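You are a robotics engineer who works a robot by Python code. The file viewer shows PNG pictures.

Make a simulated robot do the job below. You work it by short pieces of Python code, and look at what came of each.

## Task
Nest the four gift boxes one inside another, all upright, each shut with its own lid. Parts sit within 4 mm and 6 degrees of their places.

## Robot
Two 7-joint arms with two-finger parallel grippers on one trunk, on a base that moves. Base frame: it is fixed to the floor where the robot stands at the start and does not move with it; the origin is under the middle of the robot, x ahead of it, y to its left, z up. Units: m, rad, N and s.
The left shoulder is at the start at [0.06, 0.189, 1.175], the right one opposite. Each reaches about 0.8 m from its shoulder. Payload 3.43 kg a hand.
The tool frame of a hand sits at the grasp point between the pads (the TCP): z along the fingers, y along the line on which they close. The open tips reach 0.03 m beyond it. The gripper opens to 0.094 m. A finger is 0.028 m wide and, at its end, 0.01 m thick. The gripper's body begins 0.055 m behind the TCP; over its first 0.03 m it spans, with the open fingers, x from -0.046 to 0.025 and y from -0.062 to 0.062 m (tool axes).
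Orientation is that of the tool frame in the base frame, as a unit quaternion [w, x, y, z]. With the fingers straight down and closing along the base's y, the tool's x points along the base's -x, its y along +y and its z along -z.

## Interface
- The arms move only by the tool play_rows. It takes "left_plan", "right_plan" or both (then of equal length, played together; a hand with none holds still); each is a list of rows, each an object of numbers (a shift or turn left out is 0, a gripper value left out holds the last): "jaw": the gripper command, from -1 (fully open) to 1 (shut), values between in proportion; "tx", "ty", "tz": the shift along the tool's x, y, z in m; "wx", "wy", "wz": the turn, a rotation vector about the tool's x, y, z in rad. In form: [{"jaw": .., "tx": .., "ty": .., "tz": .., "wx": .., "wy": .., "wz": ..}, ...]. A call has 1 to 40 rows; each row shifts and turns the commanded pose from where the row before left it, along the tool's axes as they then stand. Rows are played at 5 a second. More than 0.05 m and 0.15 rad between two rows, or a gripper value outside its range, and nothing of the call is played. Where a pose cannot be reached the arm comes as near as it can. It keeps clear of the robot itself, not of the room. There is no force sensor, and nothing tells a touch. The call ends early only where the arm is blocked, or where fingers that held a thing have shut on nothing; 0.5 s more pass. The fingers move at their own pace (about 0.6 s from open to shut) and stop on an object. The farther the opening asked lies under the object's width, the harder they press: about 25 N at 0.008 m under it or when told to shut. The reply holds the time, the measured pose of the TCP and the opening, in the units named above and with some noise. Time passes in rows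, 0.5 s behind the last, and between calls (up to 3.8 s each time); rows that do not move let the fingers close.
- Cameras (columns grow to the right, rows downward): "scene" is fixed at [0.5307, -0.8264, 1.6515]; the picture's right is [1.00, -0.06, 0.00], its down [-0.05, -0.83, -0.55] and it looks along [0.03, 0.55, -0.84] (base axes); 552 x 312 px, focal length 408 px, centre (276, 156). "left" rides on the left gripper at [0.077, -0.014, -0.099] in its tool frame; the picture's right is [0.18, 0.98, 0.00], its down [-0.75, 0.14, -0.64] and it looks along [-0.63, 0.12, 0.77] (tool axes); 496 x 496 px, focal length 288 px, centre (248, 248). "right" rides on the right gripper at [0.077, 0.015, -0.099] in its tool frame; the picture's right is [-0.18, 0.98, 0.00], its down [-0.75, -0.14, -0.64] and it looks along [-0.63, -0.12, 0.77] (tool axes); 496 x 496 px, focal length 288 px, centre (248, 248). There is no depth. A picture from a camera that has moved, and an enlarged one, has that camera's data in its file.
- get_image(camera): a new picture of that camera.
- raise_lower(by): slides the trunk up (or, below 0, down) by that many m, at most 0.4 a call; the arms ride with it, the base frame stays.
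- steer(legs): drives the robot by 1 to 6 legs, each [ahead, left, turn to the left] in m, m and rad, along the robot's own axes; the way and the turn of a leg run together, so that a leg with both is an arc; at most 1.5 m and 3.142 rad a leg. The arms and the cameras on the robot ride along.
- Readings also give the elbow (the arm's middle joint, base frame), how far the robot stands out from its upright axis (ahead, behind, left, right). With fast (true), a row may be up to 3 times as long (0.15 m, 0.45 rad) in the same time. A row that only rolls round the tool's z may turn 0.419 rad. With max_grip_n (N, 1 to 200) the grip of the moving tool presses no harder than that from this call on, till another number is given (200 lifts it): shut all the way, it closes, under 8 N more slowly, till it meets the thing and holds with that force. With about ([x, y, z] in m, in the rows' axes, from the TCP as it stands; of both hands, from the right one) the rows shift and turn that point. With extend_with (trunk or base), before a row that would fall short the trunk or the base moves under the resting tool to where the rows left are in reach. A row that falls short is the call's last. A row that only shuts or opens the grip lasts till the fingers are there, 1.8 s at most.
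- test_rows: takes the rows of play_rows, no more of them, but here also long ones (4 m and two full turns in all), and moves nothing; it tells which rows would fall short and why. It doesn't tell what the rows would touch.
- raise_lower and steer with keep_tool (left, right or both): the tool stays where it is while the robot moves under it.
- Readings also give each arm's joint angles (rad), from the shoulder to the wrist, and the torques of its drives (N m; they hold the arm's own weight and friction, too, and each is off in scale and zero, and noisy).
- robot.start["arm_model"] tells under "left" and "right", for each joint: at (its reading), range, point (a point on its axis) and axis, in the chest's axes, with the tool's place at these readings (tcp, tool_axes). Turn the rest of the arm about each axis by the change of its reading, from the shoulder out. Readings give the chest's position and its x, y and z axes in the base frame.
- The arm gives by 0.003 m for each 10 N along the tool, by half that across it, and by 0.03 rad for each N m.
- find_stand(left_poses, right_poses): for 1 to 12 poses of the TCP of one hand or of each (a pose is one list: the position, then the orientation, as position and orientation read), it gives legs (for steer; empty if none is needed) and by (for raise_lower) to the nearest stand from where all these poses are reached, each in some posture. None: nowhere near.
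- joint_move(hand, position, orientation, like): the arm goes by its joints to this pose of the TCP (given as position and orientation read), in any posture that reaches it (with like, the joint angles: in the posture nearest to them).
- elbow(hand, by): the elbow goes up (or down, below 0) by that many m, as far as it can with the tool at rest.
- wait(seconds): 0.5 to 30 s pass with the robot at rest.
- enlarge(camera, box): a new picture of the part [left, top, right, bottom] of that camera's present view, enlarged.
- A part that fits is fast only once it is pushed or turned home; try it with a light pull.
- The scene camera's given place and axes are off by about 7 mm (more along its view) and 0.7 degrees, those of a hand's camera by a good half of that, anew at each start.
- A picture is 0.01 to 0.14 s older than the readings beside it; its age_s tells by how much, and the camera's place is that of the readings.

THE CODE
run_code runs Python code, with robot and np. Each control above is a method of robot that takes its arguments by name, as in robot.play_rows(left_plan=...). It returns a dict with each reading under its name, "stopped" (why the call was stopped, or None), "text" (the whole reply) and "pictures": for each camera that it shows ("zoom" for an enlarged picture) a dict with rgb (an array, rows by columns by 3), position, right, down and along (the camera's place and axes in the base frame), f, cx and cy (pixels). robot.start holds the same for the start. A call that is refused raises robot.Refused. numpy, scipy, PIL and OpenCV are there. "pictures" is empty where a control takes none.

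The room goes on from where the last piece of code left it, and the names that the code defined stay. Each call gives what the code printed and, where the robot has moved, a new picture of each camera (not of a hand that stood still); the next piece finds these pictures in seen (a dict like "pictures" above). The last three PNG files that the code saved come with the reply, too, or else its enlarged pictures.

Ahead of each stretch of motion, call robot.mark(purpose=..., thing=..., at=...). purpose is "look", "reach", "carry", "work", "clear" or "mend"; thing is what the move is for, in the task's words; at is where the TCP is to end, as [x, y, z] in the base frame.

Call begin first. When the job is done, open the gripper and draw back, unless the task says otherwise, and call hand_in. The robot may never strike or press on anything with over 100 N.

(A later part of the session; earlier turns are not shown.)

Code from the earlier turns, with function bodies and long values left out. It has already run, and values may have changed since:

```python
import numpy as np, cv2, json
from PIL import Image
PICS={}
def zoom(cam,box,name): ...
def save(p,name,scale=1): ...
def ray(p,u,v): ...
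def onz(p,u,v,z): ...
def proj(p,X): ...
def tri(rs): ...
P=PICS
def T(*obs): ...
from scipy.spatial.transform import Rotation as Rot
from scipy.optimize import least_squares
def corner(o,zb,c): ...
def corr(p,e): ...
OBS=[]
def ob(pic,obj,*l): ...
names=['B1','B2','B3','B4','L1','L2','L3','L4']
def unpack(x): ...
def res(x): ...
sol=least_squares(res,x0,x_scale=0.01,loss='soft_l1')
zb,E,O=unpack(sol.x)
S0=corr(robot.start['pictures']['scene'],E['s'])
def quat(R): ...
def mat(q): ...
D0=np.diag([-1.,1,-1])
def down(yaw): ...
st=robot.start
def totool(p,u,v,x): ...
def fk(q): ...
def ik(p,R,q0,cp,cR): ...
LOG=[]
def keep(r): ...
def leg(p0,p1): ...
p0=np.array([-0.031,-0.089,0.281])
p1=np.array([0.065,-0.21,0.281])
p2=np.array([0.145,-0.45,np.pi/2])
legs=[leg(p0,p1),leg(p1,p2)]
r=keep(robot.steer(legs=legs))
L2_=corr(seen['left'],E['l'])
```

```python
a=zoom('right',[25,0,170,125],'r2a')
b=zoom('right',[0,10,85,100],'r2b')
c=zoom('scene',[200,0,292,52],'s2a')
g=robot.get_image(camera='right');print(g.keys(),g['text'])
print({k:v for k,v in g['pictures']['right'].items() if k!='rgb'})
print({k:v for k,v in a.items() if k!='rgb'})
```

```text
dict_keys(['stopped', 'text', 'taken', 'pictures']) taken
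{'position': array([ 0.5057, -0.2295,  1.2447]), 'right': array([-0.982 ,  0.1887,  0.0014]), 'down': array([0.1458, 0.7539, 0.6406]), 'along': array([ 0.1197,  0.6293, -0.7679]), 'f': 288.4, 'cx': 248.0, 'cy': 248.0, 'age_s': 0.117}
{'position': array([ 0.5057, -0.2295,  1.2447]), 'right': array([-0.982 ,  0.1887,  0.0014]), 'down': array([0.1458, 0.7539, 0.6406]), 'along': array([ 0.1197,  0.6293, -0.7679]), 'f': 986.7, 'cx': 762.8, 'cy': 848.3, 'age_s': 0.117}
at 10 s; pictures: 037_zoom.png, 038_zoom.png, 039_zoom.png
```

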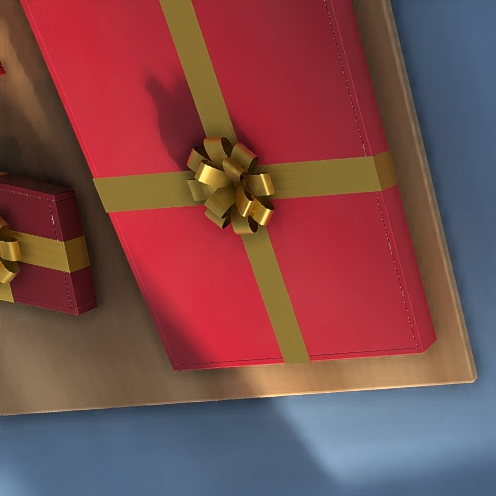

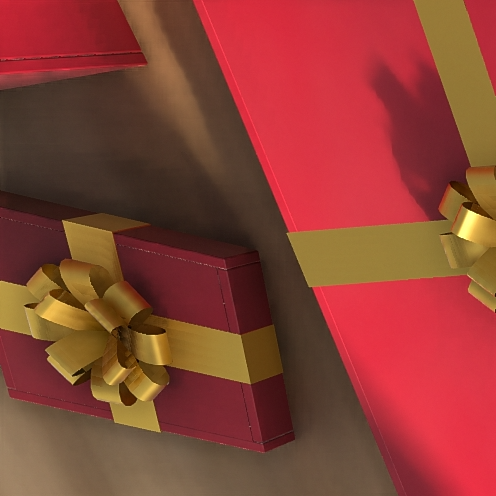

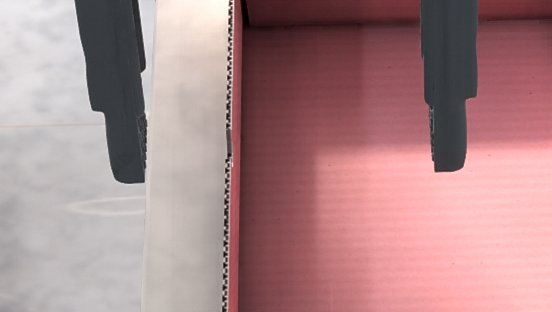

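```python
ob('r1a','B1',((-1,-1,1),(56,207)),((-1,1,1),(155,192)),((1,1,1),(177,241)),((1,-1,1),(83,256)),((-1,-1,0),(66,173)),((-1,1,0),(164,156)),((1,1,0),(185,206)))
ob('r1a','L2',((-1,-1,1),(287,148)),((-1,1,1),(449,175)),((1,1,1),(421,263)),((1,-1,1),(269,240)),((-1,-1,0),(292,128)),((-1,1,0),(448,154)))
ob('r1a','B4',((-1,-1,0),(118,276)),((-1,1,0),(324,306)))
ob('r1a','B3',((-1,-1,0),(360,320)))
ob('r1a','L3',((1,1,1),(43,360)))
ob('r1b','L4',((-1,-1,0),(192,154)),((-1,-1,1),(194,181)),((-1,1,0),(417,194)),((-1,1,1),(427,221)),((1,-1,1),(139,322)))
ob('r1b','B3',((-1,1,0),(163,335)))
ob('r2a','L4',((1,1,1),(174,370)),((-1,1,1),(423,352)),((-1,1,0),(437,339)))
ob('r2b','L1',((-1,-1,1),(226,265)),((-1,-1,0),(257,250)),((-1,1,1),(264,452)),((-1,1,0),(295,438)),((1,1,1),(9,397)))
ob('r2b','B3',((-1,1,0),(147,65)))
ob('l1a','L4',((-1,1,0),(326,149)),((-1,1,1),(302,177)),((1,1,1),(232,330)))
ob('l1a','L1',((1,-1,1),(44,362)),((1,1,1),(135,409)),((-1,1,1),(192,351)),((-1,1,0),(208,332)))
def fit():
    global sol,zb,E,O
    sol=least_squares(res,sol.x,x_scale=0.01,loss='soft_l1')
    zb,E,O=unpack(sol.x)
    cov=np.linalg.inv(sol.jac.T@sol.jac);sd=unpack(np.sqrt(np.diag(cov)))
    print(zb,sd[0],E,sd[1]['r'])
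    for n in names: print(n,O[n],np.degrees(O[n][2]).round(1),sd[2][n])
    r=res(sol.x);print(np.sqrt(np.mean(r**2)))
    for i,o in enumerate(OBS):
        if np.abs(r[2*i:2*i+2]).max()>1.8: print(o,r[2*i:2*i+2])
fit()
def camR(p):
    R=np.stack([p['right'],p['down'],p['along']],1);U,_,Vt=np.linalg.svd(R);return U@Vt
for rd,p,h in [(st,P['r0a'],'right'),(LOG[0],P['r1a'],'right'),(LOG[1],P['r2a'],'right'),(st,P['l0a'],'left'),(LOG[0],P['l1a'],'left'),(LOG[1],seen['left'],'left')]:
    R=mat(rd[h+'_orientation']);print(R.T@(p['position']-rd[h+'_position']),(R.T@camR(p)).T.ravel())
```

```text
0.8104382890399554 0.005042390575148536 {'s': array([0.0053, 0.002 , 0.0053, 0.011 , 0.0002, 0.0039]), 'r': array([-0.0016,  0.0008,  0.0003, -0.0053, -0.0011,  0.002 ]), 'l': array([ 0.0017, -0.0001, -0.0042,  0.0025, -0.0054, -0.0001])} [0.0022 0.0022 0.0025 0.0025 0.0032 0.0029]
B1 [ 0.6783 -0.4592  0.3058  0.033   0.0492  0.0251] 17.5 [0.0037 0.0031 0.0067 0.0004 0.0006 0.0005]
B2 [ 0.6411 -0.5634 -0.2816  0.053   0.0689  0.0479] -16.1 [0.0035 0.0039 0.0054 0.0006 0.0007 0.0007]
B3 [ 0.8091 -0.3035 -0.0694  0.0898  0.0734  0.0676] -4.0 [0.0047 0.0023 0.006  0.0009 0.0008 0.0011]
B4 [ 0.792  -0.4182 -0.1302  0.0933  0.1093  0.0896] -7.5 [0.0046 0.0029 0.0053 0.001  0.0011 0.0011]
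L1 [ 0.7983 -0.2219 -0.4006  0.0558  0.0392  0.0134] -23.0 [0.0046 0.0019 0.0056 0.0007 0.0005 0.0004]
L2 [ 0.6663 -0.3473 -0.1257  0.0596  0.0759  0.0156] -7.2 [0.0034 0.0022 0.0051 0.0006 0.0008 0.0004]
L3 [ 0.739  -0.5417 -0.0746  0.0963  0.0802  0.0167] -4.3 [0.0043 0.0038 0.0052 0.001  0.0009 0.0009]
L4 [ 0.6952 -0.22   -0.1308  0.0995  0.1152  0.0196] -7.5 [0.0036 0.0016 0.0042 0.001  0.0011 0.0004]
1.3429068593059799
('s0b', 'B1', (1, -1, 0), (317, 228)) [-0.5955 -1.8288]
('r0a', 'B1', (-1, 1, 1), (384, 262)) [ 2.4137 -0.838 ]
('r0a', 'B1', (-1, -1, 1), (301, 290)) [0.995  1.8872]
('r0b', 'L2', (-1, 1, 1), (217, 213)) [ 3.2671 -0.3949]
('r0b', 'L2', (1, -1, 1), (61, 303)) [ 2.5239 -0.8773]
('r0b', 'L2', (-1, -1, 1), (60, 220)) [ 3.3336 -0.339 ]
('r0b', 'L2', (-1, 1, 0), (212, 191)) [ 2.838  -0.3139]
('l0a', 'L2', (-1, 1, 1), (140, 125)) [-1.8651  0.4935]
('r0b', 'L4', (-1, -1, 1), (291, 203)) [4.8357 0.5811]
('r0b', 'L4', (-1, -1, 0), (283, 176)) [4.0343 0.0731]
('s0e', 'B3', (-1, 1, 0), (126, 193)) [-0.4503 -1.9209]
('s0f', 'B4', (-1, 1, 0), (157, 117)) [-0.1939 -2.7865]
('r1a', 'B1', (-1, -1, 1), (56, 207)) [-1.961   0.6324]
('r1a', 'B1', (1, -1, 1), (83, 256)) [-2.6433  0.7172]
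('r1a', 'B1', (-1, 1, 0), (164, 156)) [-1.8321 -0.0853]
('r1a', 'L2', (1, 1, 1), (421, 263)) [-3.0232  0.5378]
('r1a', 'L2', (1, -1, 1), (269, 240)) [-2.1807 -0.0055]
('r1a', 'L2', (-1, -1, 0), (292, 128)) [-2.6612 -0.7756]
('r1b', 'L4', (-1, -1, 0), (192, 154)) [-1.8949  0.1405]
('r1b', 'L4', (-1, 1, 0), (417, 194)) [-2.0609 -0.0802]
('r1b', 'L4', (-1, 1, 1), (427, 221)) [-2.338   0.2993]
('r1b', 'L4', (1, -1, 1), (139, 322)) [-2.337   0.4579]
('r2a', 'L4', (-1, 1, 1), (423, 352)) [1.9646 0.2291]
('r2b', 'L1', (-1, -1, 1), (226, 265)) [-0.7093 -4.2499]
('l1a', 'L4', (1, 1, 1), (232, 330)) [12.4086  4.9904]
[ 0.0769  0.0138 -0.0984] [-0.1841  0.9829  0.0008 -0.7533 -0.1405 -0.6425 -0.6314 -0.1189  0.7663]
[ 0.0791  0.0146 -0.0994] [-0.1824  0.9832 -0.0017 -0.7534 -0.1408 -0.6423 -0.6318 -0.1159  0.7664]
[ 0.0783  0.0149 -0.0997] [-0.1859  0.9826 -0.0031 -0.7534 -0.1446 -0.6414 -0.6307 -0.1169  0.7672]
[ 0.0774 -0.0151 -0.0998] [ 0.1839  0.983   0.0015 -0.7535  0.1419 -0.6419 -0.6312  0.1169  0.7668]
[ 0.0784 -0.0164 -0.1003] [ 0.1847  0.9828  0.001  -0.7537  0.1424 -0.6416 -0.6307  0.1178  0.7671]
[ 0.078  -0.0126 -0.1005] [ 0.1833  0.9831 -0.0001 -0.7543  0.1406 -0.6413 -0.6304  0.1176  0.7673]
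at 10 s; pictures: none, as the robot has not moved
```

```python
from scipy.interpolate import PchipInterpolator
MOUNT=[]
def addmount(rd,p):
    R=mat(rd['right_orientation']);MOUNT.append((R.T@(p['position']-rd['right_position']),R.T@camR(p)))
for rd,p in [(st,P['r0a']),(LOG[0],P['r1a']),(LOG[1],P['r2a'])]: addmount(rd,p)
sa,ca=0.184,np.sqrt(1-.184**2);sb=0.6417;cb=np.sqrt(1-sb*sb)
Rm=np.array([[-sa,ca,0],[-cb*ca,-cb*sa,-sb],[-sb*ca,-sb*sa,cb]]).T
tm=np.array([0.0774,0.0145,-0.0994])
def handof(p):
    R=camR(p)@Rm.T;return p['position']-R@tm,R
def now():
    return handof(robot.get_image(camera='right')['pictures']['right'])
def ypr(R):
    return np.degrees(Rot.from_matrix(R@D0.T).as_euler('zyx'))
def jaw(w): return float(np.clip(1-2*w/0.094,-1,1))
CMD=list(now())
def rows_from(poses,ws):
    p,R=CMD;rows=[]
    for (p2,R2),w in zip(poses,ws):
        t=R.T@(p2-p);v=Rot.from_matrix(R.T@R2).as_rotvec()
        row=dict(zip(['tx','ty','tz','wx','wy','wz'],map(float,np.r_[t,v])))
        if w is not None: row['jaw']=jaw(w)
        rows.append(row);p,R=p2,R2
    return rows
def smooth(s): 
    s=np.clip(s,0,1);return s*s*(3-2*s)
def path(pts,R1,n,rot=(0,1),w=None,wspan=(0,1),rad=0.03,p0=None,R0=None):
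    # polyline with rounded corners, eased in time
    p0=CMD[0] if p0 is None else p0;R0=CMD[1] if R0 is None else R0
    pts=[np.array(p0)]+[np.array(p,float) for p in pts];dense=[pts[0]]
    for i in range(1,len(pts)-1):
        a,b,c=pts[i-1:i+2];la,lc=np.linalg.norm(b-a),np.linalg.norm(c-b)
        ra=min(rad,la*(1 if i==1 else .5));rc=min(rad,lc*(1 if i==len(pts)-2 else .5))
        A=b+(a-b)/la*ra;C=b+(c-b)/lc*rc
        for t in np.linspace(0,1,20): dense.append((1-t)**2*A+2*t*(1-t)*b+t*t*C)
    dense.append(pts[-1]);dense=np.array(dense)
    L=np.r_[0,np.cumsum(np.linalg.norm(np.diff(dense,axis=0),axis=1)+1e-12)]
    rv=Rot.from_matrix(R0.T@R1).as_rotvec();poses=[];ws=[]
    for k in range(1,n+1):
        t=k/n;s=smooth(t)*L[-1]
        p=np.array([np.interp(s,L,dense[:,j]) for j in range(3)])
        u=np.clip((t-rot[0])/(rot[1]-rot[0]),0,1);u=0.5*u+0.5*smooth(u)
        poses.append((p,R0@Rot.from_rotvec(rv*u).as_matrix()))
        if w is None or t<=wspan[0]: ws.append(None)
        elif np.isscalar(w): ws.append(w)
        else: ws.append(w[0]+(w[1]-w[0])*np.clip((t-wspan[0])/(wspan[1]-wspan[0]),0,1))
    return poses,ws
def play(poses,ws,**kw):
    rows=rows_from(poses,ws)
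    r=keep(robot.play_rows(right_plan=rows,**kw))
    pic=robot.get_image(camera='right')['pictures']['right'];addmount(r,pic)
    p,R=handof(pic)
    if r['stopped']: print('STOPPED',r['text']);CMD[:]=[p,R]
    else: CMD[:]=poses[-1]
    print('t',r['time'],'read',r['right_position'],'cam',p,ypr(R).round(2),'cmd',CMD[0],ypr(CMD[1]).round(2),'w',r['right_grip_width'],'tq',r['right_joint torques'],'q',r['right_joint angles'])
    return r
def check(poses,ws):
    rows=rows_from(poses,ws)
    print('max step',max(np.linalg.norm([r['tx'],r['ty'],r['tz']]) for r in rows),max(np.linalg.norm([r['wx'],r['wy'],r['wz']]) for r in rows))
    t=robot.test_rows(right_plan=rows)['text'];print(t);return t
o=O['B3']
pl=path([[o[0],o[1],0.98],[o[0],o[1],0.945]],down(o[2]+np.pi/2),12,w=(0.094,0.05),wspan=(0.2,0.8),rad=0.05)
check(*pl)
```

```text
max step 0.04859242776173488 0.0066949969595816
every row is in reach
at 10 s; pictures: scene
```

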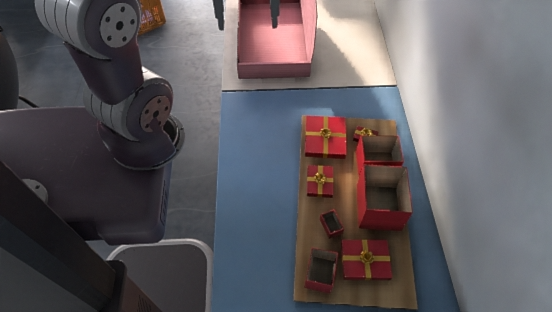

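```python
robot.mark(purpose='reach',thing='second-largest gift box',at=[float(o[0]),float(o[1]),0.886])
pl=path([[o[0],o[1],0.99],[o[0],o[1],0.945]],down(o[2]+np.pi/2),14,w=(0.094,0.05),wspan=(0.2,0.8),rad=0.05)
r=play(*pl)
a=zoom('right',[100,40,390,330],'r3a')
```

```text
t 14.1 read [0.8077, -0.3036, 0.9447] cam [ 0.8075 -0.3038  0.9456] [86.24 -0.26  0.  ] cmd [ 0.8091 -0.3035  0.945 ] [86.03  0.   -0.  ] w 0.0513 tq [0.21, -15.44, -9.5, -3.81, -0.03, 0.1, -0.09] q [1.388, 0.824, 0.232, 1.358, 0.0, 0.721, -1.326]
at 14 s; pictures: scene, right, 046_zoom.png
```

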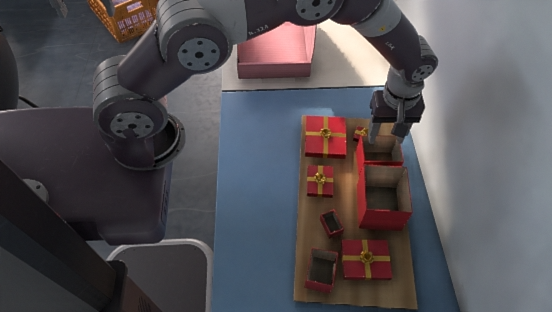

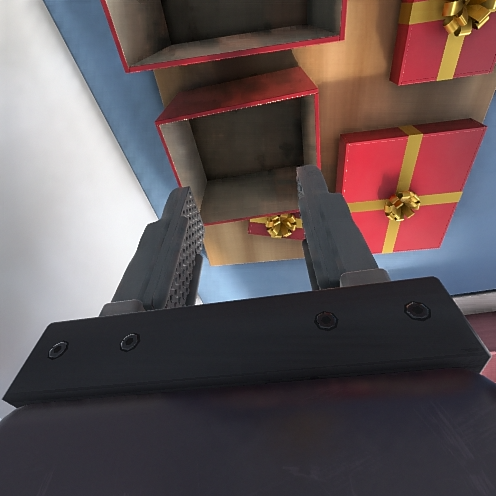

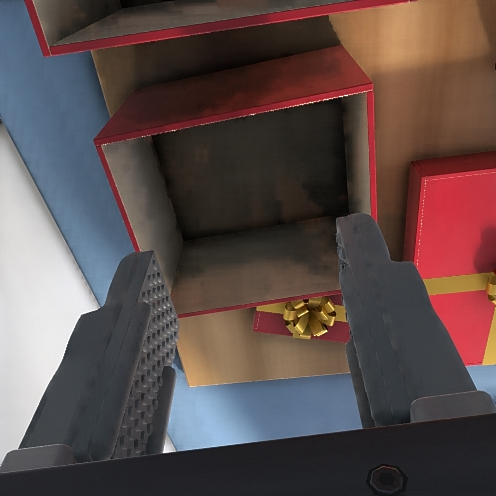

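```python
import time
def mosaic(name,rows=3):
    tiles=[[robot.enlarge(camera='right',box=[124*i,124*j,124*(i+1),124*(j+1)])['pictures']['zoom'] for i in range(4)] for j in range(rows)]
    p=dict(tiles[0][0]);p['rgb']=np.vstack([np.hstack([t['rgb'] for t in row]) for row in tiles])
    p['w']=LOG[-1]['right_grip_width']
    PICS[name]=p;return p
t0=time.time();m=mosaic('r3');print(time.time()-t0,{k:v for k,v in m.items() if k!='rgb'})
def redness(rgb):
    f=cv2.GaussianBlur(rgb.astype(np.float32),(0,0),0.8)
    return (f[...,0]-f[...,1])/(f[...,0]+f[...,1]+12)+0.8*np.minimum(0,(f[...,2]-f[...,1]))/(f[...,0]+f[...,1]+12)
save(m,'m',0.75)
Image.fromarray(np.clip(redness(m['rgb'])*300,0,255).astype(np.uint8)).resize((992,744)).save('red.png')
```

```text
7.046086549758911 {'position': array([ 0.7875, -0.3801,  1.0449]), 'right': array([-0.9687,  0.248 , -0.0043]), 'down': array([0.1874, 0.743 , 0.6426]), 'along': array([ 0.1626,  0.6217, -0.7662]), 'f': 1153.8, 'cx': 992.0, 'cy': 992.0, 'age_s': 0.104, 'w': 0.0513}
at 14 s; pictures: m.png, red.png
```

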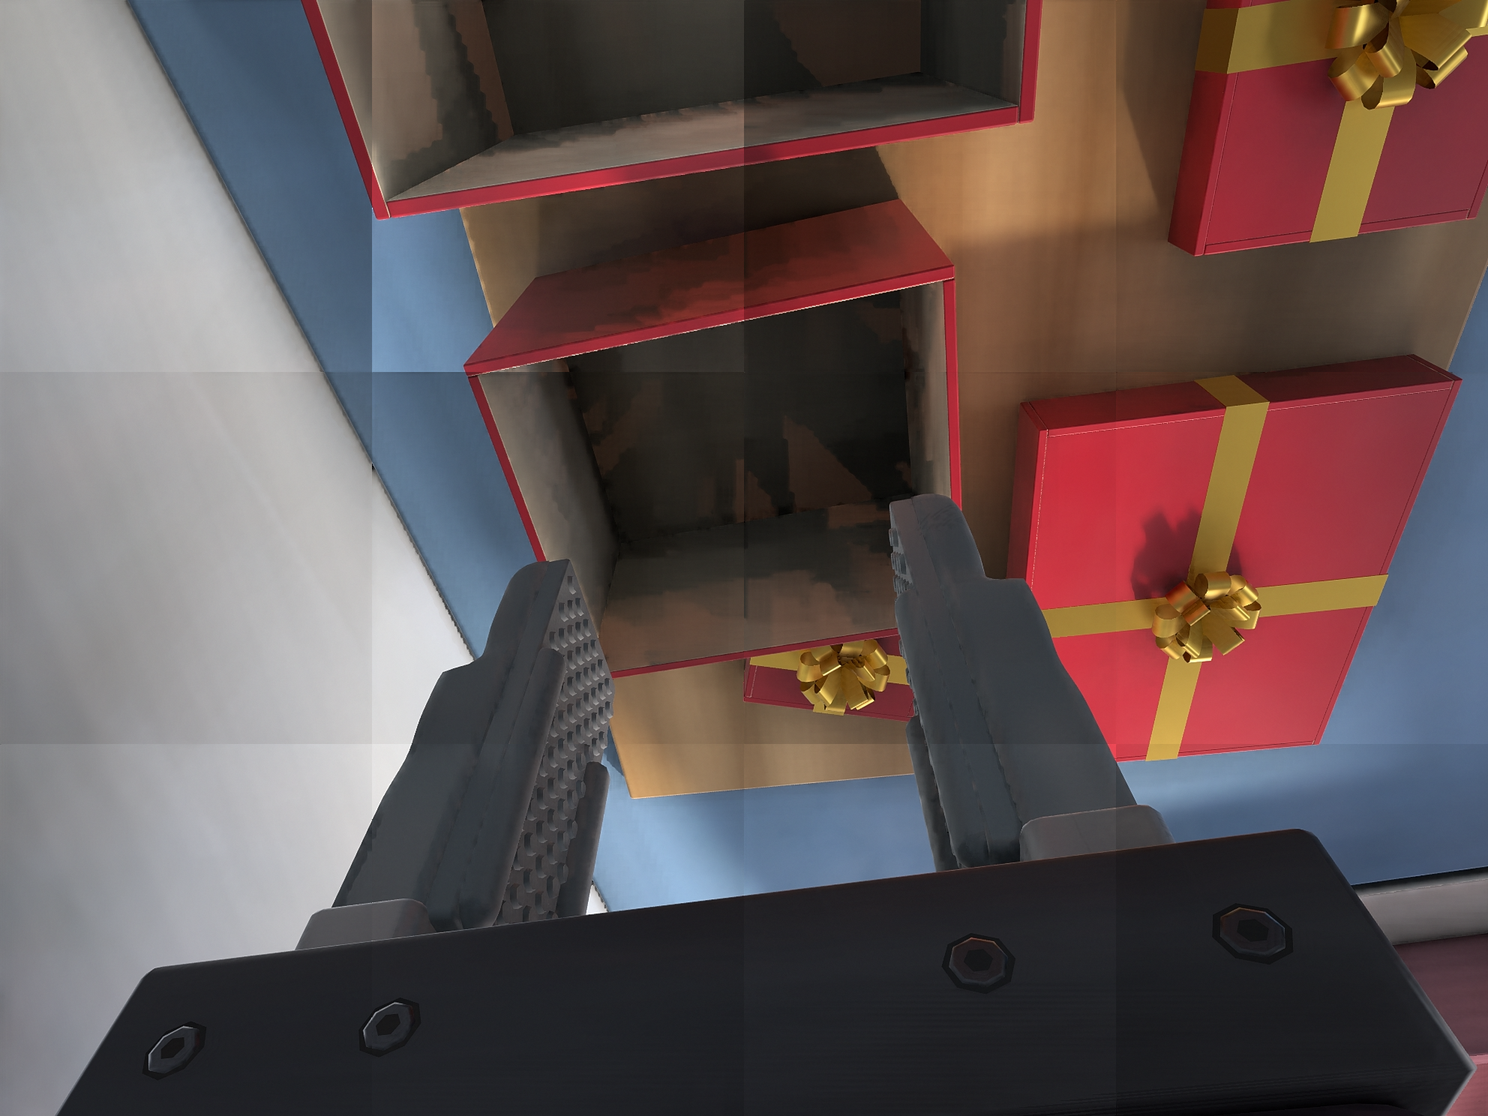

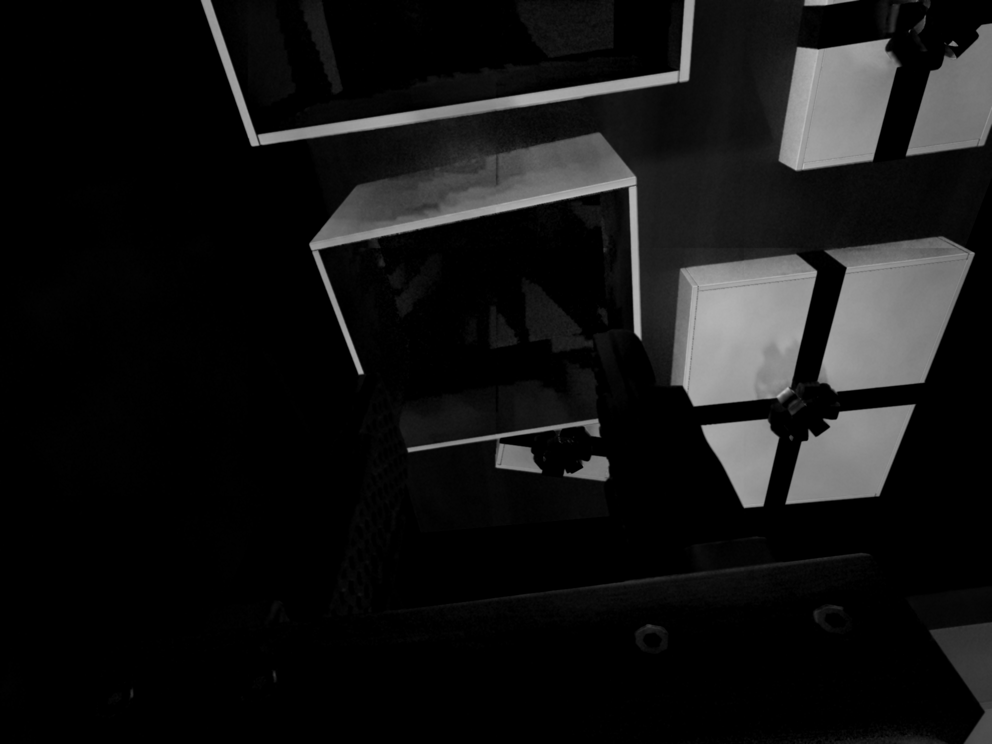

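```python
from scipy.ndimage import map_coordinates
V={'zb':np.array([zb]),'t':np.array([0.0025]),'tf':np.array([0.0025]),'Er':E['r'].copy(),'Es':E['s'].copy(),'bias':np.zeros(1)}
PRI={'Er':(np.zeros(6),np.array([.003,.003,.004,.005,.005,.005])),'Es':(np.zeros(6),np.array([.008,.008,.01,.01,.01,.01])),'t':(np.array([.0025]),np.array([.0005])),'tf':(np.array([.0025]),np.array([.0005])),'bias':(np.zeros(1),np.ones(1))}
INST={}
for n in names:
    x,y,th,a,b,h=O[n]
    if a>b: a,b,th=b,a,th+np.pi/2
    V['S'+n]=np.array([a,b,h]);PRI['S'+n]=(V['S'+n].copy(),np.ones(3)*.002)
    V[n+'.0']=np.array([x,y,th]);INST[n+'.0']=('level',0)
    if n[0]=='L': V['W'+n]=np.array([0.0105]);PRI['W'+n]=(V['W'+n].copy(),np.array([.002]))
def Rz(a): c,s=np.cos(a),np.sin(a);return np.array([[c,-s,0],[s,c,0],[0,0,1]])
def rv2m(v): return cv2.Rodrigues(np.array(v,float))[0]
def station(pic): 
    import re;return re.match(r'[a-z]\d+',pic).group(0)
def camof(pic):
    p=PICS[pic]
    if 'R' not in p: p['R']=camR(p);p['st']=station(pic)
    R,c=p['R'],p['position']
    k='D'+p['st']
    if k in V: R=rv2m(V[k][3:])@R;c=c+V[k][:3]
    Rh=R@Rm.T;hand=(c-Rh@tm,Rh)
    e=V['E'+pic[0]]
    return c+R@e[:3],R@rv2m(e[3:]),(hand if pic[0]=='r' else p.get('hand'))
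def pose(inst,hand=None):
    kind,k=INST[inst];v=V[inst]
    if kind=='level': return np.array([v[0],v[1],V['zb'][0]+k*V['tf'][0]]),Rz(v[2])
    if kind=='free': return v[:3],rv2m([v[3],v[4],0])@Rz(v[5])
    if kind=='hand':
        H=hand[1]@D0.T
        return hand[0]+H@v[:3],H@rv2m([v[3],v[4],0])@Rz(v[5])
def edges(n):
    a,b,h=V['S'+n];a=a/2;b=b/2;t=V['t'][0];Ed=[]
    sg=[(-1,-1),(1,-1),(1,1),(-1,1)]
    for i in range(4):
        s,u=sg[i],sg[(i+1)%4]
        Ed.append([[s[0]*a,s[1]*b,h],[u[0]*a,u[1]*b,h]])
        Ed.append([[s[0]*a,s[1]*b,0],[u[0]*a,u[1]*b,0]])
        Ed.append([[s[0]*a,s[1]*b,0],[s[0]*a,s[1]*b,h]])
        if n[0]=='B': Ed.append([[s[0]*(a-t),s[1]*(b-t),h],[u[0]*(a-t),u[1]*(b-t),h]])
        else:
            w=V['W'+n][0]/2;hh=h+0.0002
            Ed.append([[s[0]*w,s[1]*.012,hh],[s[0]*w,s[1]*b,hh]])
            Ed.append([[s[0]*.012,s[1]*w,hh],[s[0]*a,s[1]*w,hh]])
    return np.array(Ed)
def solids(n):
    a,b,h=V['S'+n];a=a/2;b=b/2;t=V['t'][0];e=1e-5
    if n[0]=='L':
        w=V['W'+n][0]/2
        return [([-a,-b,0],[a,b,h],1),([-w,-b-2e-4,0],[w,b+2e-4,h+2e-4],0),([-a-2e-4,-w,0],[a+2e-4,w,h+2e-4],0),([-.015,-.015,h],[.015,.015,h+.016],2)]
    S=[([-a,-b,0],[-a+t,b,h],1),([a-t,-b,0],[a,b,h],1),([-a,-b,0],[a,-b+t,h],1),([-a,b-t,0],[a,b,h],1),([-a+t,-b+t,0],[a-t,b-t,t],0)]
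    S+=[([-a+t,-b+t,0],[-a+t+e,b-t,h-e],0),([a-t-e,-b+t,0],[a-t,b-t,h-e],0),([-a+t,-b+t,0],[a-t,-b+t+e,h-e],0),([-a+t,b-t-e,0],[a-t,b-t,h-e],0)]
    return S
def scene_solids(pic):
    c,R,hand=camof(pic);out=[]
    for inst in PICS[pic]['insts']:
        p,Ro=pose(inst,hand)
        out+=[(p,Ro,np.array(l),np.array(h),k) for l,h,k in solids(inst[:2])]
    if hand is not None:
        w=PICS[pic].get('w',0.094)/2
        for s in (-1,1):
            for y0,y1,z0,z1 in [(w-.004,w+.013,0,.036),(w-.004,w+.018,-.055,.009)]:
                ys=sorted([s*y0,s*y1]);out.append((hand[0],hand[1],np.array([-.017,ys[0],z0]),np.array([.017,ys[1],z1]),2))
        out.append((hand[0],hand[1],np.array([-.046,-.064,-.085]),np.array([.028,.064,-.051]),2))
    return out
def cast(c,D,sol_):
    best=np.full(len(D),9.);cls=np.zeros(len(D),int)
    for p,R,l,h,k in sol_:
        o=R.T@(c-p);d=D@R;d=np.where(np.abs(d)<1e-12,1e-12,d)
        t1=(l-o)/d;t2=(h-o)/d;tn=np.minimum(t1,t2).max(1);tx=np.maximum(t1,t2).min(1)
        m=(tn<tx)&(tn>0)&(tn<best);best[m]=tn[m];cls[m]=k
    return best,cls
def pj(pic,X,cam=None):
    c,R,_=cam or camof(pic);p=PICS[pic];Y=(np.array(X)-c)@R
    return Y[...,:2]/Y[...,2:]*p['f']+[p['cx'],p['cy']]
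def detect(pic,W=8,ns=24):
    p=PICS[pic];cam=camof(pic);c,R,hand=cam
    if 'red' not in p: p['red']=redness(p['rgb'])
    S=scene_solids(pic);H,Wd=p['red'].shape;out={}
    for inst in p['insts']:
        po,Ro=pose(inst,hand);Ed=edges(inst[:2])@Ro.T+po;rec=[]
        for ei,(A,B) in enumerate(Ed):
            if min((A-c)@R[:,2],(B-c)@R[:,2])<0.01: continue
            ab=pj(pic,np.array([A,B]),cam);Lp=np.linalg.norm(ab[1]-ab[0])
            if Lp<15: continue
            k=int(min(ns,Lp/8));X=A+np.outer((np.arange(k)+.5)/k*.9+.05,B-A)
            uv=pj(pic,X,cam);d=(ab[1]-ab[0])/Lp;nn=np.array([-d[1],d[0]])
            ok=(uv[:,0]>6)&(uv[:,0]<Wd-6)&(uv[:,1]>6)&(uv[:,1]<H-6)
            if not ok.any(): continue
            def D(uv): return np.c_[(uv-[p['cx'],p['cy']])/p['f'],np.ones(len(uv))]@R.T
            t0,_=cast(c,D(uv),S);_,c1=cast(c,D(uv+2.5*nn),S);_,c0=cast(c,D(uv-2.5*nn),S)
            ok&=(t0>(X-c)@R[:,2]-.0006)&(c0+c1==1)
            for j in np.where(ok)[0]:
                sg=1 if c1[j]==1 else -1
                s=np.arange(-W-3,W+3.01,0.5);Q=uv[j]+np.outer(s,nn)*sg
                v=np.maximum(map_coordinates(p['red'],[Q[:,1]-.5,Q[:,0]-.5],order=1,mode='nearest'),0)
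                g=v[4:]-v[:-4];ss=s[2:-2]
                cand=[i for i in range(3,len(g)-3) if g[i]>=g[i-1] and g[i]>g[i+1] and g[i]>0.11 and v[i+7]-v[i-3]>0.2]
                if not cand: continue
                i=min(cand,key=lambda i:abs(ss[i]));wt=np.maximum(g[i-3:i+4]-g[i]*.4,0)
                s0=(ss[i-3:i+4]*wt).sum()/wt.sum()
                rec.append([ei,*(uv[j]+nn*sg*s0),sg])
        if len(rec)>=4: out[inst]=np.array(rec)
    p['det']=out;return {k:len(v) for k,v in out.items()}
def pic_res(pic,split=False):
    p=PICS[pic];c,R,hand=camof(pic);out={}
    for inst,rec in p['det'].items():
        po,Ro=pose(inst,hand);Ed=(edges(inst[:2])@Ro.T+po-c)@R
        N=np.cross(Ed[:,0],Ed[:,1]);N/=np.linalg.norm(N[:,:2],axis=1)[:,None];N=N[rec[:,0].astype(int)]
        out[inst]=(N[:,0]*(rec[:,1]-p['cx'])+N[:,1]*(rec[:,2]-p['cy'])+N[:,2]*p['f'])*rec[:,3]-V['bias'][0]
    if split: return out
    return np.concatenate(list(out.values())+[np.zeros(0)])
EXTRA=[]
def solve(pics,keys,fs=1.0,verbose=True):
    keys=[k for k in keys if k in V]
    sz=np.cumsum([0]+[len(V[k]) for k in keys])
    def setx(x):
        for i,k in enumerate(keys): V[k]=x[sz[i]:sz[i+1]].copy()
    def rob(r): return np.sign(r)*fs*np.sqrt(np.log1p((r/fs)**2))/1.5
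    def pr(): return np.concatenate([(V[k]-PRI[k][0])/PRI[k][1] for k in keys if k in PRI]+[f() for f in EXTRA]+[np.zeros(0)])
    def touches(k,pic):
        p=PICS[pic]
        if k[0]=='D': return k[1:]==p['st']
        if k[0]=='E': return k[1]==pic[0]
        if k[0] in 'SW': return any(i[:2]==k[1:] for i in p['det'])
        if k in INST: return k in p['det']
        return True
    x=np.concatenate([V[k] for k in keys])
    for it in range(12):
        setx(x);r0=[pic_res(p) for p in pics];p0=pr();off=np.cumsum([0]+[len(r) for r in r0])
        J=np.zeros((off[-1]+len(p0),len(x)))
        for i,k in enumerate(keys):
            for j in range(sz[i],sz[i+1]):
                V[k][j-sz[i]]+=1e-6
                for m,pic in enumerate(pics):
                    if touches(k,pic): J[off[m]:off[m+1],j]=(pic_res(pic)-r0[m])/1e-6
                J[off[-1]:,j]=(pr()-p0)/1e-6
                V[k][j-sz[i]]-=1e-6
        r=np.concatenate(r0+[p0]);dx=np.zeros(len(x))
        for inner in range(25):
            sc=fs*max(1,8*0.7**inner) if it==0 else fs
            rr=r+J@dx;w=np.ones(len(r));w[:off[-1]]=1/(1+(rr[:off[-1]]/sc)**2)/1.5**2
            Hs=J.T@(J*w[:,None])+np.eye(len(x))*1e1;dx=-np.linalg.solve(Hs,J.T@(w*r))
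        x=x+dx
        if np.abs(J[:off[-1]]@dx).max()<0.3: break
    setx(x);sd=np.sqrt(np.diag(np.linalg.inv(Hs)))
    global SD;SD={k:sd[sz[i]:sz[i+1]] for i,k in enumerate(keys)}
    if verbose:
        for pic in pics: print(pic,{k:(len(v),round(float(np.median(np.abs(v))),2)) for k,v in pic_res(pic,True).items()})
def show(keys):
    for k in keys:
        if k in V: print(k,(V[k]*1000).round(2),'+-',(SD.get(k,np.zeros(1))*1000).round(2))
def overlay(pic,name='ov',box=None,scale=1.0):
    p=PICS[pic];im=p['rgb'].copy();cam=camof(pic)
    for inst in p['insts']:
        po,Ro=pose(inst,cam[2])
        for A,B in edges(inst[:2])@Ro.T+po:
            if min((A-cam[0])@cam[1][:,2],(B-cam[0])@cam[1][:,2])<0.01: continue
            ab=(pj(pic,np.array([A,B]),cam)-.5)*16
            cv2.line(im,tuple(int(v) for v in ab[0]),tuple(int(v) for v in ab[1]),(0,255,255),1,cv2.LINE_AA,4)
    for rec in p.get('det',{}).values():
        for r_ in rec: cv2.circle(im,(int(r_[1]),int(r_[2])),2,(0,255,0),-1)
    if box: im=im[box[1]:box[3],box[0]:box[2]]
    save({'rgb':im},name,scale)
def addD(stn,sp=0.0001,sr=0.0002):
    V['D'+stn]=np.zeros(6);PRI['D'+stn]=(np.zeros(6),np.r_[np.ones(3)*sp,np.ones(3)*sr])
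CUR={n:n+'.0' for n in names}
USE=['s0a','s0b','s0c','s0d','s0e','s0f','s0g','r0a','r0b','r1a','r1b','r2a','r2b']
for pic in USE+['r3']: PICS[pic]['insts']=list(CUR.values())
for s_ in ('r0','r1'): addD(s_,np.array([.004,.004,.0002]),np.array([.0003,.0003,.006]))
addD('r2');addD('r3')
for pic in USE: detect(pic,6)
solve(USE,list(V));
print(detect('r3',25));overlay('r3',scale=0.6)
```

```text
s0a {'B2.0': (208, 0.16), 'L3.0': (89, 0.1)}
s0b {'B1.0': (104, 0.13), 'B4.0': (42, 0.12), 'L2.0': (10, 0.23), 'L3.0': (33, 0.19)}
s0c {'B3.0': (34, 0.18), 'B4.0': (47, 0.26), 'L2.0': (118, 0.29), 'L4.0': (29, 0.12)}
s0d {'B3.0': (66, 0.32), 'L1.0': (28, 0.25), 'L4.0': (193, 0.32)}
s0e {'B3.0': (144, 0.28), 'B4.0': (30, 0.16), 'L1.0': (28, 0.27), 'L4.0': (43, 0.4)}
s0f {'B1.0': (53, 0.4), 'B3.0': (31, 0.36), 'B4.0': (174, 0.24), 'L2.0': (35, 0.32)}
s0g {'B1.0': (4, 0.32), 'B2.0': (56, 0.17), 'L3.0': (153, 0.15)}
r0a {'B2.0': (24, 0.09)}
r0b {'L2.0': (27, 0.11), 'L4.0': (12, 0.11)}
r1a {'B1.0': (52, 0.24), 'B4.0': (15, 0.4), 'L2.0': (78, 0.19)}
r1b {'L2.0': (41, 0.18), 'L4.0': (44, 0.15)}
r2a {'L1.0': (31, 0.19), 'L4.0': (177, 0.1)}
r2b {'B3.0': (10, 0.25), 'L1.0': (53, 0.11), 'L4.0': (69, 0.25)}
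{'B3.0': 126, 'B4.0': 59, 'L1.0': 19, 'L2.0': 90, 'L4.0': 171}
at 14 s; pictures: ov.png
```

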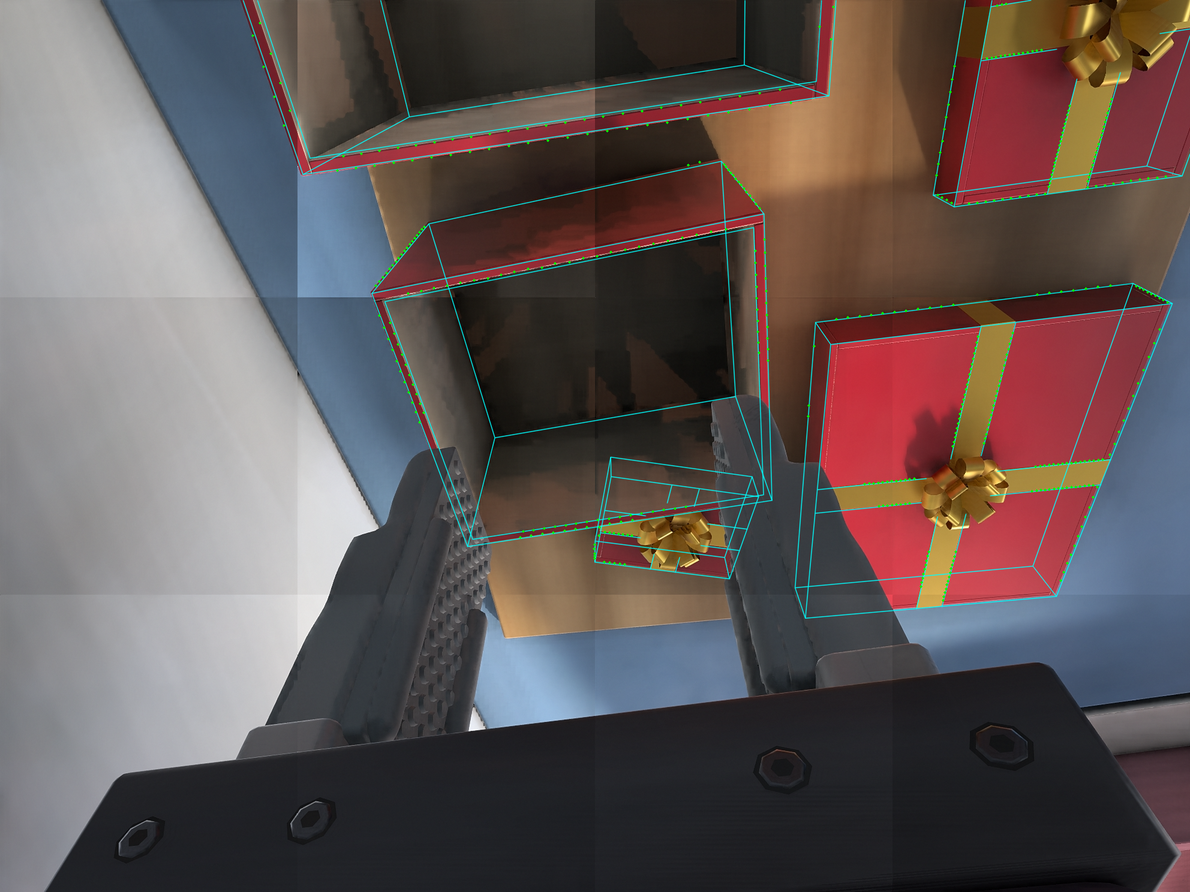

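```python
USE.append('r3')
solve(USE,list(V),verbose=False)
for pic in USE: detect(pic,5)
solve(USE,list(V));show(V)
def tool_pt(pic,u,v,x):
    c,R,hand=camof(pic);p=PICS[pic];d=R@np.array([(u-p['cx'])/p['f'],(v-p['cy'])/p['f'],1])
    o=hand[1].T@(c-hand[0]);d=hand[1].T@d
    return ((o+d*(x-o[0])/d[0])*1000).round(1)
for uv in [(569,560),(509,580),(487,655),(441,673),(890,502),(963,513),(986,577),(1024,580)]:
    print(uv,tool_pt('r3',uv[0]/.75,uv[1]/.75,0.014))
for uv in [(52,43),(132,56),(168,112),(212,113)]: print(tool_pt('r0f',*uv,0.014))
for uv in [(377,40),(325,58),(282,133),(240,151)]: print(tool_pt('r0e',*uv,0.014))
```

```text
s0a {'B2.0': (213, 0.16), 'L3.0': (88, 0.12)}
s0b {'B1.0': (108, 0.18), 'B4.0': (44, 0.27), 'L2.0': (10, 0.35), 'L3.0': (33, 0.16)}
s0c {'B3.0': (34, 0.18), 'B4.0': (47, 0.27), 'L2.0': (118, 0.42), 'L4.0': (29, 0.1)}
s0d {'B3.0': (60, 0.33), 'L1.0': (28, 0.38), 'L4.0': (193, 0.35)}
s0e {'B3.0': (144, 0.34), 'B4.0': (30, 0.17), 'L1.0': (28, 0.38), 'L4.0': (43, 0.36)}
s0f {'B1.0': (52, 0.38), 'B3.0': (33, 0.44), 'B4.0': (172, 0.26), 'L2.0': (35, 0.51)}
s0g {'B1.0': (5, 0.24), 'B2.0': (57, 0.2), 'L3.0': (152, 0.13)}
r0a {'B2.0': (32, 0.09)}
r0b {'L2.0': (22, 0.09), 'L4.0': (9, 0.08)}
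r1a {'B1.0': (66, 0.24), 'B4.0': (9, 0.49), 'L2.0': (73, 0.34)}
r1b {'L2.0': (36, 0.33), 'L4.0': (37, 0.13)}
r2a {'L1.0': (31, 0.13), 'L4.0': (179, 0.13)}
r2b {'B3.0': (11, 1.86), 'L1.0': (56, 0.18), 'L4.0': (71, 0.29)}
r3 {'B3.0': (129, 0.29), 'B4.0': (60, 0.22), 'L1.0': (19, 0.41), 'L2.0': (90, 0.23), 'L4.0': (173, 0.23)}
zb [809.46] +- [3.34]
t [2.06] +- [0.04]
tf [2.5] +- [0.5]
Er [ 0.59  1.23  0.11 -2.6  -3.05  1.15] +- [1.73 2.35 2.96 0.84 0.74 0.63]
Es [ 5.82  1.98  7.3  10.12 -0.21  2.3 ] +- [1.83 2.42 3.06 1.16 0.96 0.88]
bias [-41.59] +- [70.95]
SB1 [33.56 49.51 26.08] +- [0.14 0.18 0.25]
B1.0 [ 678.59 -459.44  311.26] +- [1.7  1.79 4.5 ]
SB2 [53.85 69.38 47.83] +- [0.11 0.18 0.53]
B2.0 [ 641.66 -563.33 -283.  ] +- [1.68 1.77 1.99]
SB3 [73.4  89.36 69.71] +- [0.13 0.13 0.21]
B3.0 [ 808.48 -304.64 1502.1 ] +- [1.75 1.85 1.48]
SB4 [ 93.67 109.71  90.9 ] +- [0.15 0.17 0.24]
B4.0 [ 792.01 -418.78 -128.11] +- [1.72 1.83 1.11]
SL1 [39.62 55.71 14.42] +- [0.15 0.18 0.21]
L1.0 [ 797.67 -222.91 1166.05] +- [1.77 1.87 3.37]
WL1 [10.51] +- [0.14]
SL2 [59.8  75.93 16.18] +- [0.15 0.15 0.14]
L2.0 [ 666.53 -347.44 -126.78] +- [1.71 1.8  1.77]
WL2 [10.34] +- [0.07]
SL3 [79.8  95.82 18.04] +- [0.25 0.23 0.47]
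L3.0 [ 739.07 -541.74 1497.58] +- [1.7  1.8  1.55]
WL3 [10.62] +- [0.1]
SL4 [ 99.61 115.32  20.31] +- [0.11 0.15 0.14]
L4.0 [ 694.99 -220.41 -128.33] +- [1.75 1.84 1.01]
WL4 [10.29] +- [0.06]
Dr0 [ 0.35 -0.19  0.04 -0.01 -0.04 -0.57] +- [2.47 2.54 0.2  0.3  0.3  1.48]
Dr1 [ 0.82 -2.15 -0.04 -0.03  0.04 -0.47] +- [2.12 2.15 0.19 0.3  0.29 1.26]
Dr2 [ 0.01 -0.    0.01 -0.01 -0.02 -0.04] +- [0.1 0.1 0.1 0.2 0.2 0.2]
Dr3 [-0.01  0.01 -0.01  0.02  0.03  0.03] +- [0.1 0.1 0.1 0.2 0.2 0.2]
(569, 560) [ 14.  -26.7  29.2]
(509, 580) [ 14.  -36.4  25.8]
(487, 655) [ 14.  -34.8   3.6]
(441, 673) [ 14.  -41.1   0.7]
(890, 502) [14.  26.4 29.8]
(963, 513) [14.  36.4 21.9]
(986, 577) [14.  35.8  2.7]
(1024, 580) [14.  40.2  0.4]
[14.  47.8 29.3]
[14.  57.4 20.4]
[14.  56.6  2.8]
[14.  61.5  0.8]
[ 14.  -48.1  29.3]
[ 14.  -56.6  25.9]
[ 14.  -56.2   3.7]
[ 14.  -61.8   0.6]
at 14 s; pictures: none, as the robot has not moved
```

```python
def bias():
    p,R=now();return p-CMD[0],R@CMD[1].T
def aim(p,R):
    bp,bR=bias();return np.array(p)-bp,bR.T@R
v=V['B3.0'];zg=V['zb'][0]+V['SB3'][2]+0.008
pt,Rt=aim([v[0],v[1],zg],down(v[2]))
robot.mark(purpose='reach',thing='second-largest gift box',at=[float(v[0]),float(v[1]),float(zg)])
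ps,ws=path([pt],Rt,6,w=0.056)
ps+=[ps[-1]]*2;ws+=[0.063,0.0705]
r=play(ps,ws)
m=mosaic('r4');m['insts']=list(CUR.values());addD('r4');print(detect('r4',15));overlay('r4',scale=0.5)
```

```text
t 20.7 read [0.8093, -0.3028, 0.8883] cam [ 0.8096 -0.3043  0.8866] [85.89  0.35 -0.2 ] cmd [ 0.8101 -0.3043  0.8866] [85.85  0.26 -0.  ] w 0.066 tq [0.47, -15.78, -9.48, -3.36, -0.09, 0.01, -0.09] q [1.388, 0.956, 0.258, 1.283, -0.003, 0.649, -1.318]
{'B3.0': 92, 'B4.0': 56, 'L2.0': 31, 'L4.0': 51}
at 21 s; pictures: scene, right, ov.png
```

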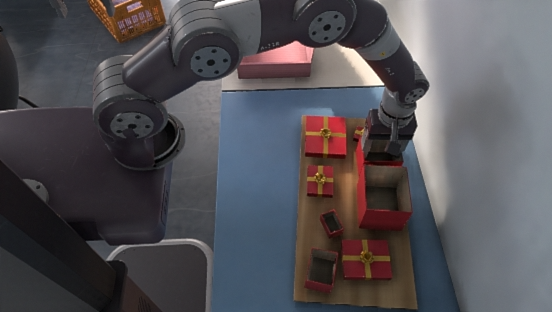

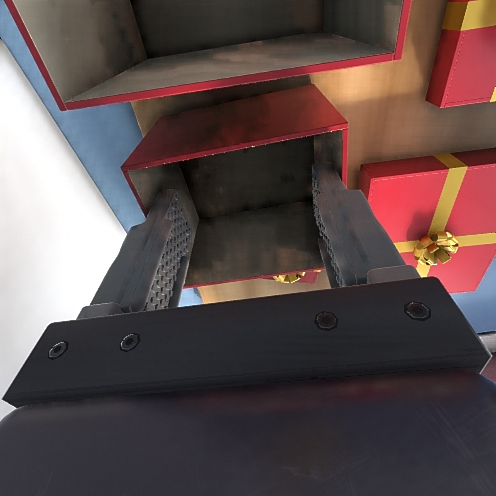

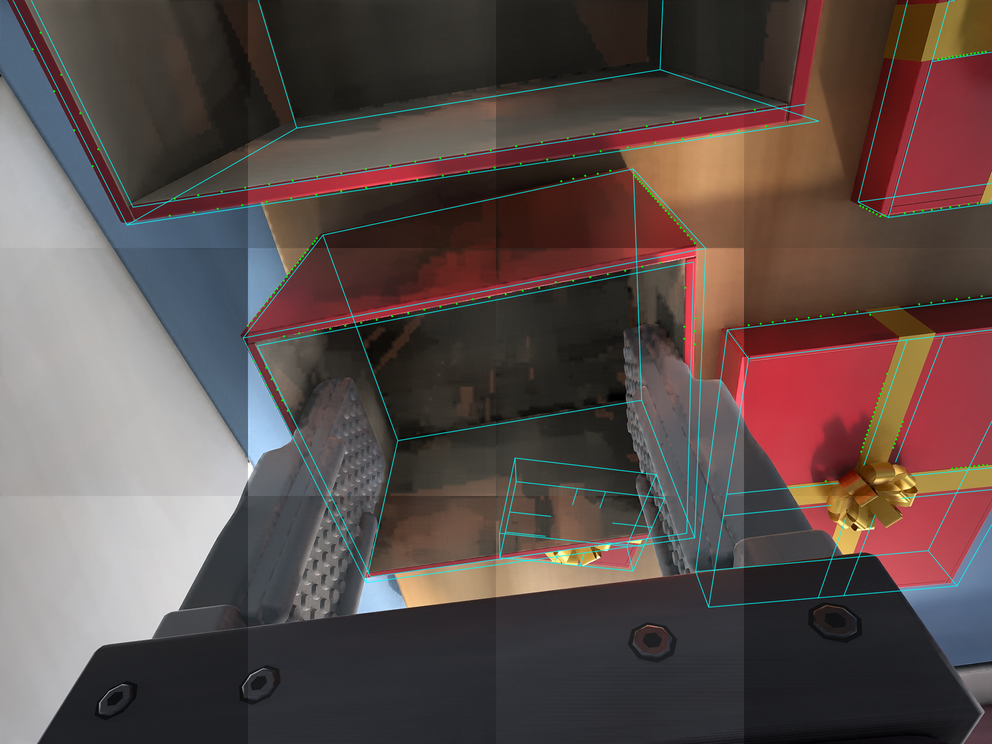

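```python
def newinst(n,kind,k=0,hand=None,val=None):
    old=CUR[n];i=n+'.'+str(1+max(int(s[3:]) for s in INST if s[:2]==n))
    if val is None:
        p,R=pose(old,hand)
        if kind=='hand': H=hand[1]@D0.T;p=H.T@(p-hand[0]);R=H.T@R
        yaw=np.arctan2(R[1,0],R[0,0]);t=Rot.from_matrix(R@Rz(-yaw)).as_rotvec()
        val=[p[0],p[1],yaw] if kind=='level' else [*p,t[0],t[1],yaw]
    INST[i]=(kind,k);V[i]=np.array(val,float);CUR[n]=i
    PRI[i]=(V[i].copy(),np.array([.01,.01,.1]) if kind=='level' else np.array([.005,.005,.005,.05,.05,.1]))
    return i
newinst('B3','free');m['insts']=list(CUR.values())
addD('r4',0.002,0.005)
for W in (30,10,5):
    detect('r4',W);solve(['r4'],['Dr4',CUR['B3']])
show(['Dr4',CUR['B3']])
for s_ in ('r2','r3'): addD(s_,0.001,0.002)
PRI['Dr4']=PRI['Dr3']
USE.append('r4');solve(USE,list(V));show(V)
overlay('r4',scale=0.5)
```

```text
r4 {'B3.1': (97, 0.23), 'B4.0': (56, 0.35), 'L2.0': (41, 0.12), 'L4.0': (73, 0.15)}
r4 {'B3.1': (97, 0.21), 'B4.0': (57, 0.38), 'L2.0': (50, 0.16), 'L4.0': (75, 0.16)}
r4 {'B3.1': (96, 0.18), 'B4.0': (57, 0.37), 'L2.0': (50, 0.16), 'L4.0': (75, 0.16)}
Dr4 [-1.29  0.16  1.33  0.67  1.14  0.17] +- [0.45 0.05 0.26 0.57 2.46 0.54]
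B3.1 [ 808.14 -304.54  809.17    0.93   -0.93 1503.62] +- [0.08 0.1  0.31 1.42 2.91 1.24]
s0a {'B2.0': (213, 0.16), 'L3.0': (88, 0.12)}
s0b {'B1.0': (108, 0.18), 'B4.0': (44, 0.28), 'L2.0': (10, 0.38), 'L3.0': (33, 0.16)}
s0c {'B3.0': (34, 0.16), 'B4.0': (47, 0.26), 'L2.0': (118, 0.45), 'L4.0': (29, 0.13)}
s0d {'B3.0': (60, 0.3), 'L1.0': (28, 0.42), 'L4.0': (193, 0.36)}
s0e {'B3.0': (144, 0.31), 'B4.0': (30, 0.18), 'L1.0': (28, 0.4), 'L4.0': (43, 0.34)}
s0f {'B1.0': (52, 0.38), 'B3.0': (33, 0.42), 'B4.0': (172, 0.26), 'L2.0': (35, 0.49)}
s0g {'B1.0': (5, 0.23), 'B2.0': (57, 0.2), 'L3.0': (152, 0.13)}
r0a {'B2.0': (32, 0.08)}
r0b {'L2.0': (22, 0.08), 'L4.0': (9, 0.04)}
r1a {'B1.0': (66, 0.25), 'B4.0': (9, 0.45), 'L2.0': (73, 0.32)}
r1b {'L2.0': (36, 0.31), 'L4.0': (37, 0.1)}
r2a {'L1.0': (31, 0.13), 'L4.0': (179, 0.11)}
r2b {'B3.0': (11, 1.51), 'L1.0': (56, 0.17), 'L4.0': (71, 0.23)}
r3 {'B3.0': (129, 0.27), 'B4.0': (60, 0.24), 'L1.0': (19, 0.36), 'L2.0': (90, 0.18), 'L4.0': (173, 0.22)}
r4 {'B3.1': (96, 0.18), 'B4.0': (57, 0.31), 'L2.0': (50, 0.16), 'L4.0': (75, 0.11)}
zb [808.78] +- [2.85]
t [2.04] +- [0.02]
tf [2.5] +- [0.5]
Er [ 0.35  1.71  0.36 -1.9  -2.22  0.5 ] +- [1.76 2.13 2.58 1.2  2.13 2.48]
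Es [ 7.03  1.94  6.89  9.84 -0.96  1.37] +- [2.55 2.32 3.33 1.2  1.82 2.53]
bias [-60.41] +- [60.61]
SB1 [33.56 49.54 26.15] +- [0.16 0.21 0.26]
B1.0 [ 679.41 -459.36  312.49] +- [1.86 1.91 5.31]
SB2 [53.89 69.43 47.94] +- [0.16 0.24 0.54]
B2.0 [ 642.56 -563.4  -281.79] +- [1.98 1.99 3.47]
SB3 [73.41 89.38 69.86] +- [0.22 0.25 0.26]
B3.0 [ 809.23 -304.3  1503.6 ] +- [1.83 1.94 3.24]
SB4 [ 93.74 109.81  91.01] +- [0.26 0.3  0.33]
B4.0 [ 792.91 -418.51 -126.82] +- [1.88 1.98 3.01]
SL1 [39.65 55.7  14.51] +- [0.18 0.23 0.21]
L1.0 [ 798.3  -222.55 1166.81] +- [1.82 1.92 4.58]
WL1 [10.53] +- [0.14]
SL2 [59.72 75.95 16.28] +- [0.2  0.21 0.13]
L2.0 [ 667.18 -347.28 -126.21] +- [1.77 1.83 3.28]
WL2 [10.38] +- [0.07]
SL3 [79.86 95.91 18.09] +- [0.31 0.32 0.48]
L3.0 [ 740.06 -541.67 1498.77] +- [1.98 2.03 3.24]
WL3 [10.65] +- [0.1]
SL4 [ 99.73 115.43  20.35] +- [0.26 0.31 0.14]
L4.0 [ 695.52 -220.08 -127.45] +- [1.76 1.83 3.06]
WL4 [10.29] +- [0.05]
Dr0 [ 0.31 -0.45  0.04 -0.01 -0.04 -0.16] +- [2.4  2.5  0.2  0.3  0.3  2.03]
Dr1 [ 0.85 -2.47 -0.04 -0.03  0.04 -0.  ] +- [2.07 2.14 0.19 0.3  0.3  1.81]
Dr2 [ 0.03  0.21 -0.02 -0.32 -0.08 -0.88] +- [0.82 0.84 0.7  1.58 1.5  1.29]
Dr3 [ 0.59 -0.11 -0.59  0.43  0.28  0.31] +- [0.67 0.65 0.54 1.17 1.33 1.17]
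Dr4 [-0.82  0.06  0.77  0.82  0.93  0.31] +- [0.66 0.65 0.63 1.21 1.7  1.2 ]
B3.1 [ 808.86 -304.24  808.52    0.24   -0.65 1504.93] +- [1.83 1.94 2.85 1.7  2.49 3.19]
at 21 s; pictures: ov.png
```

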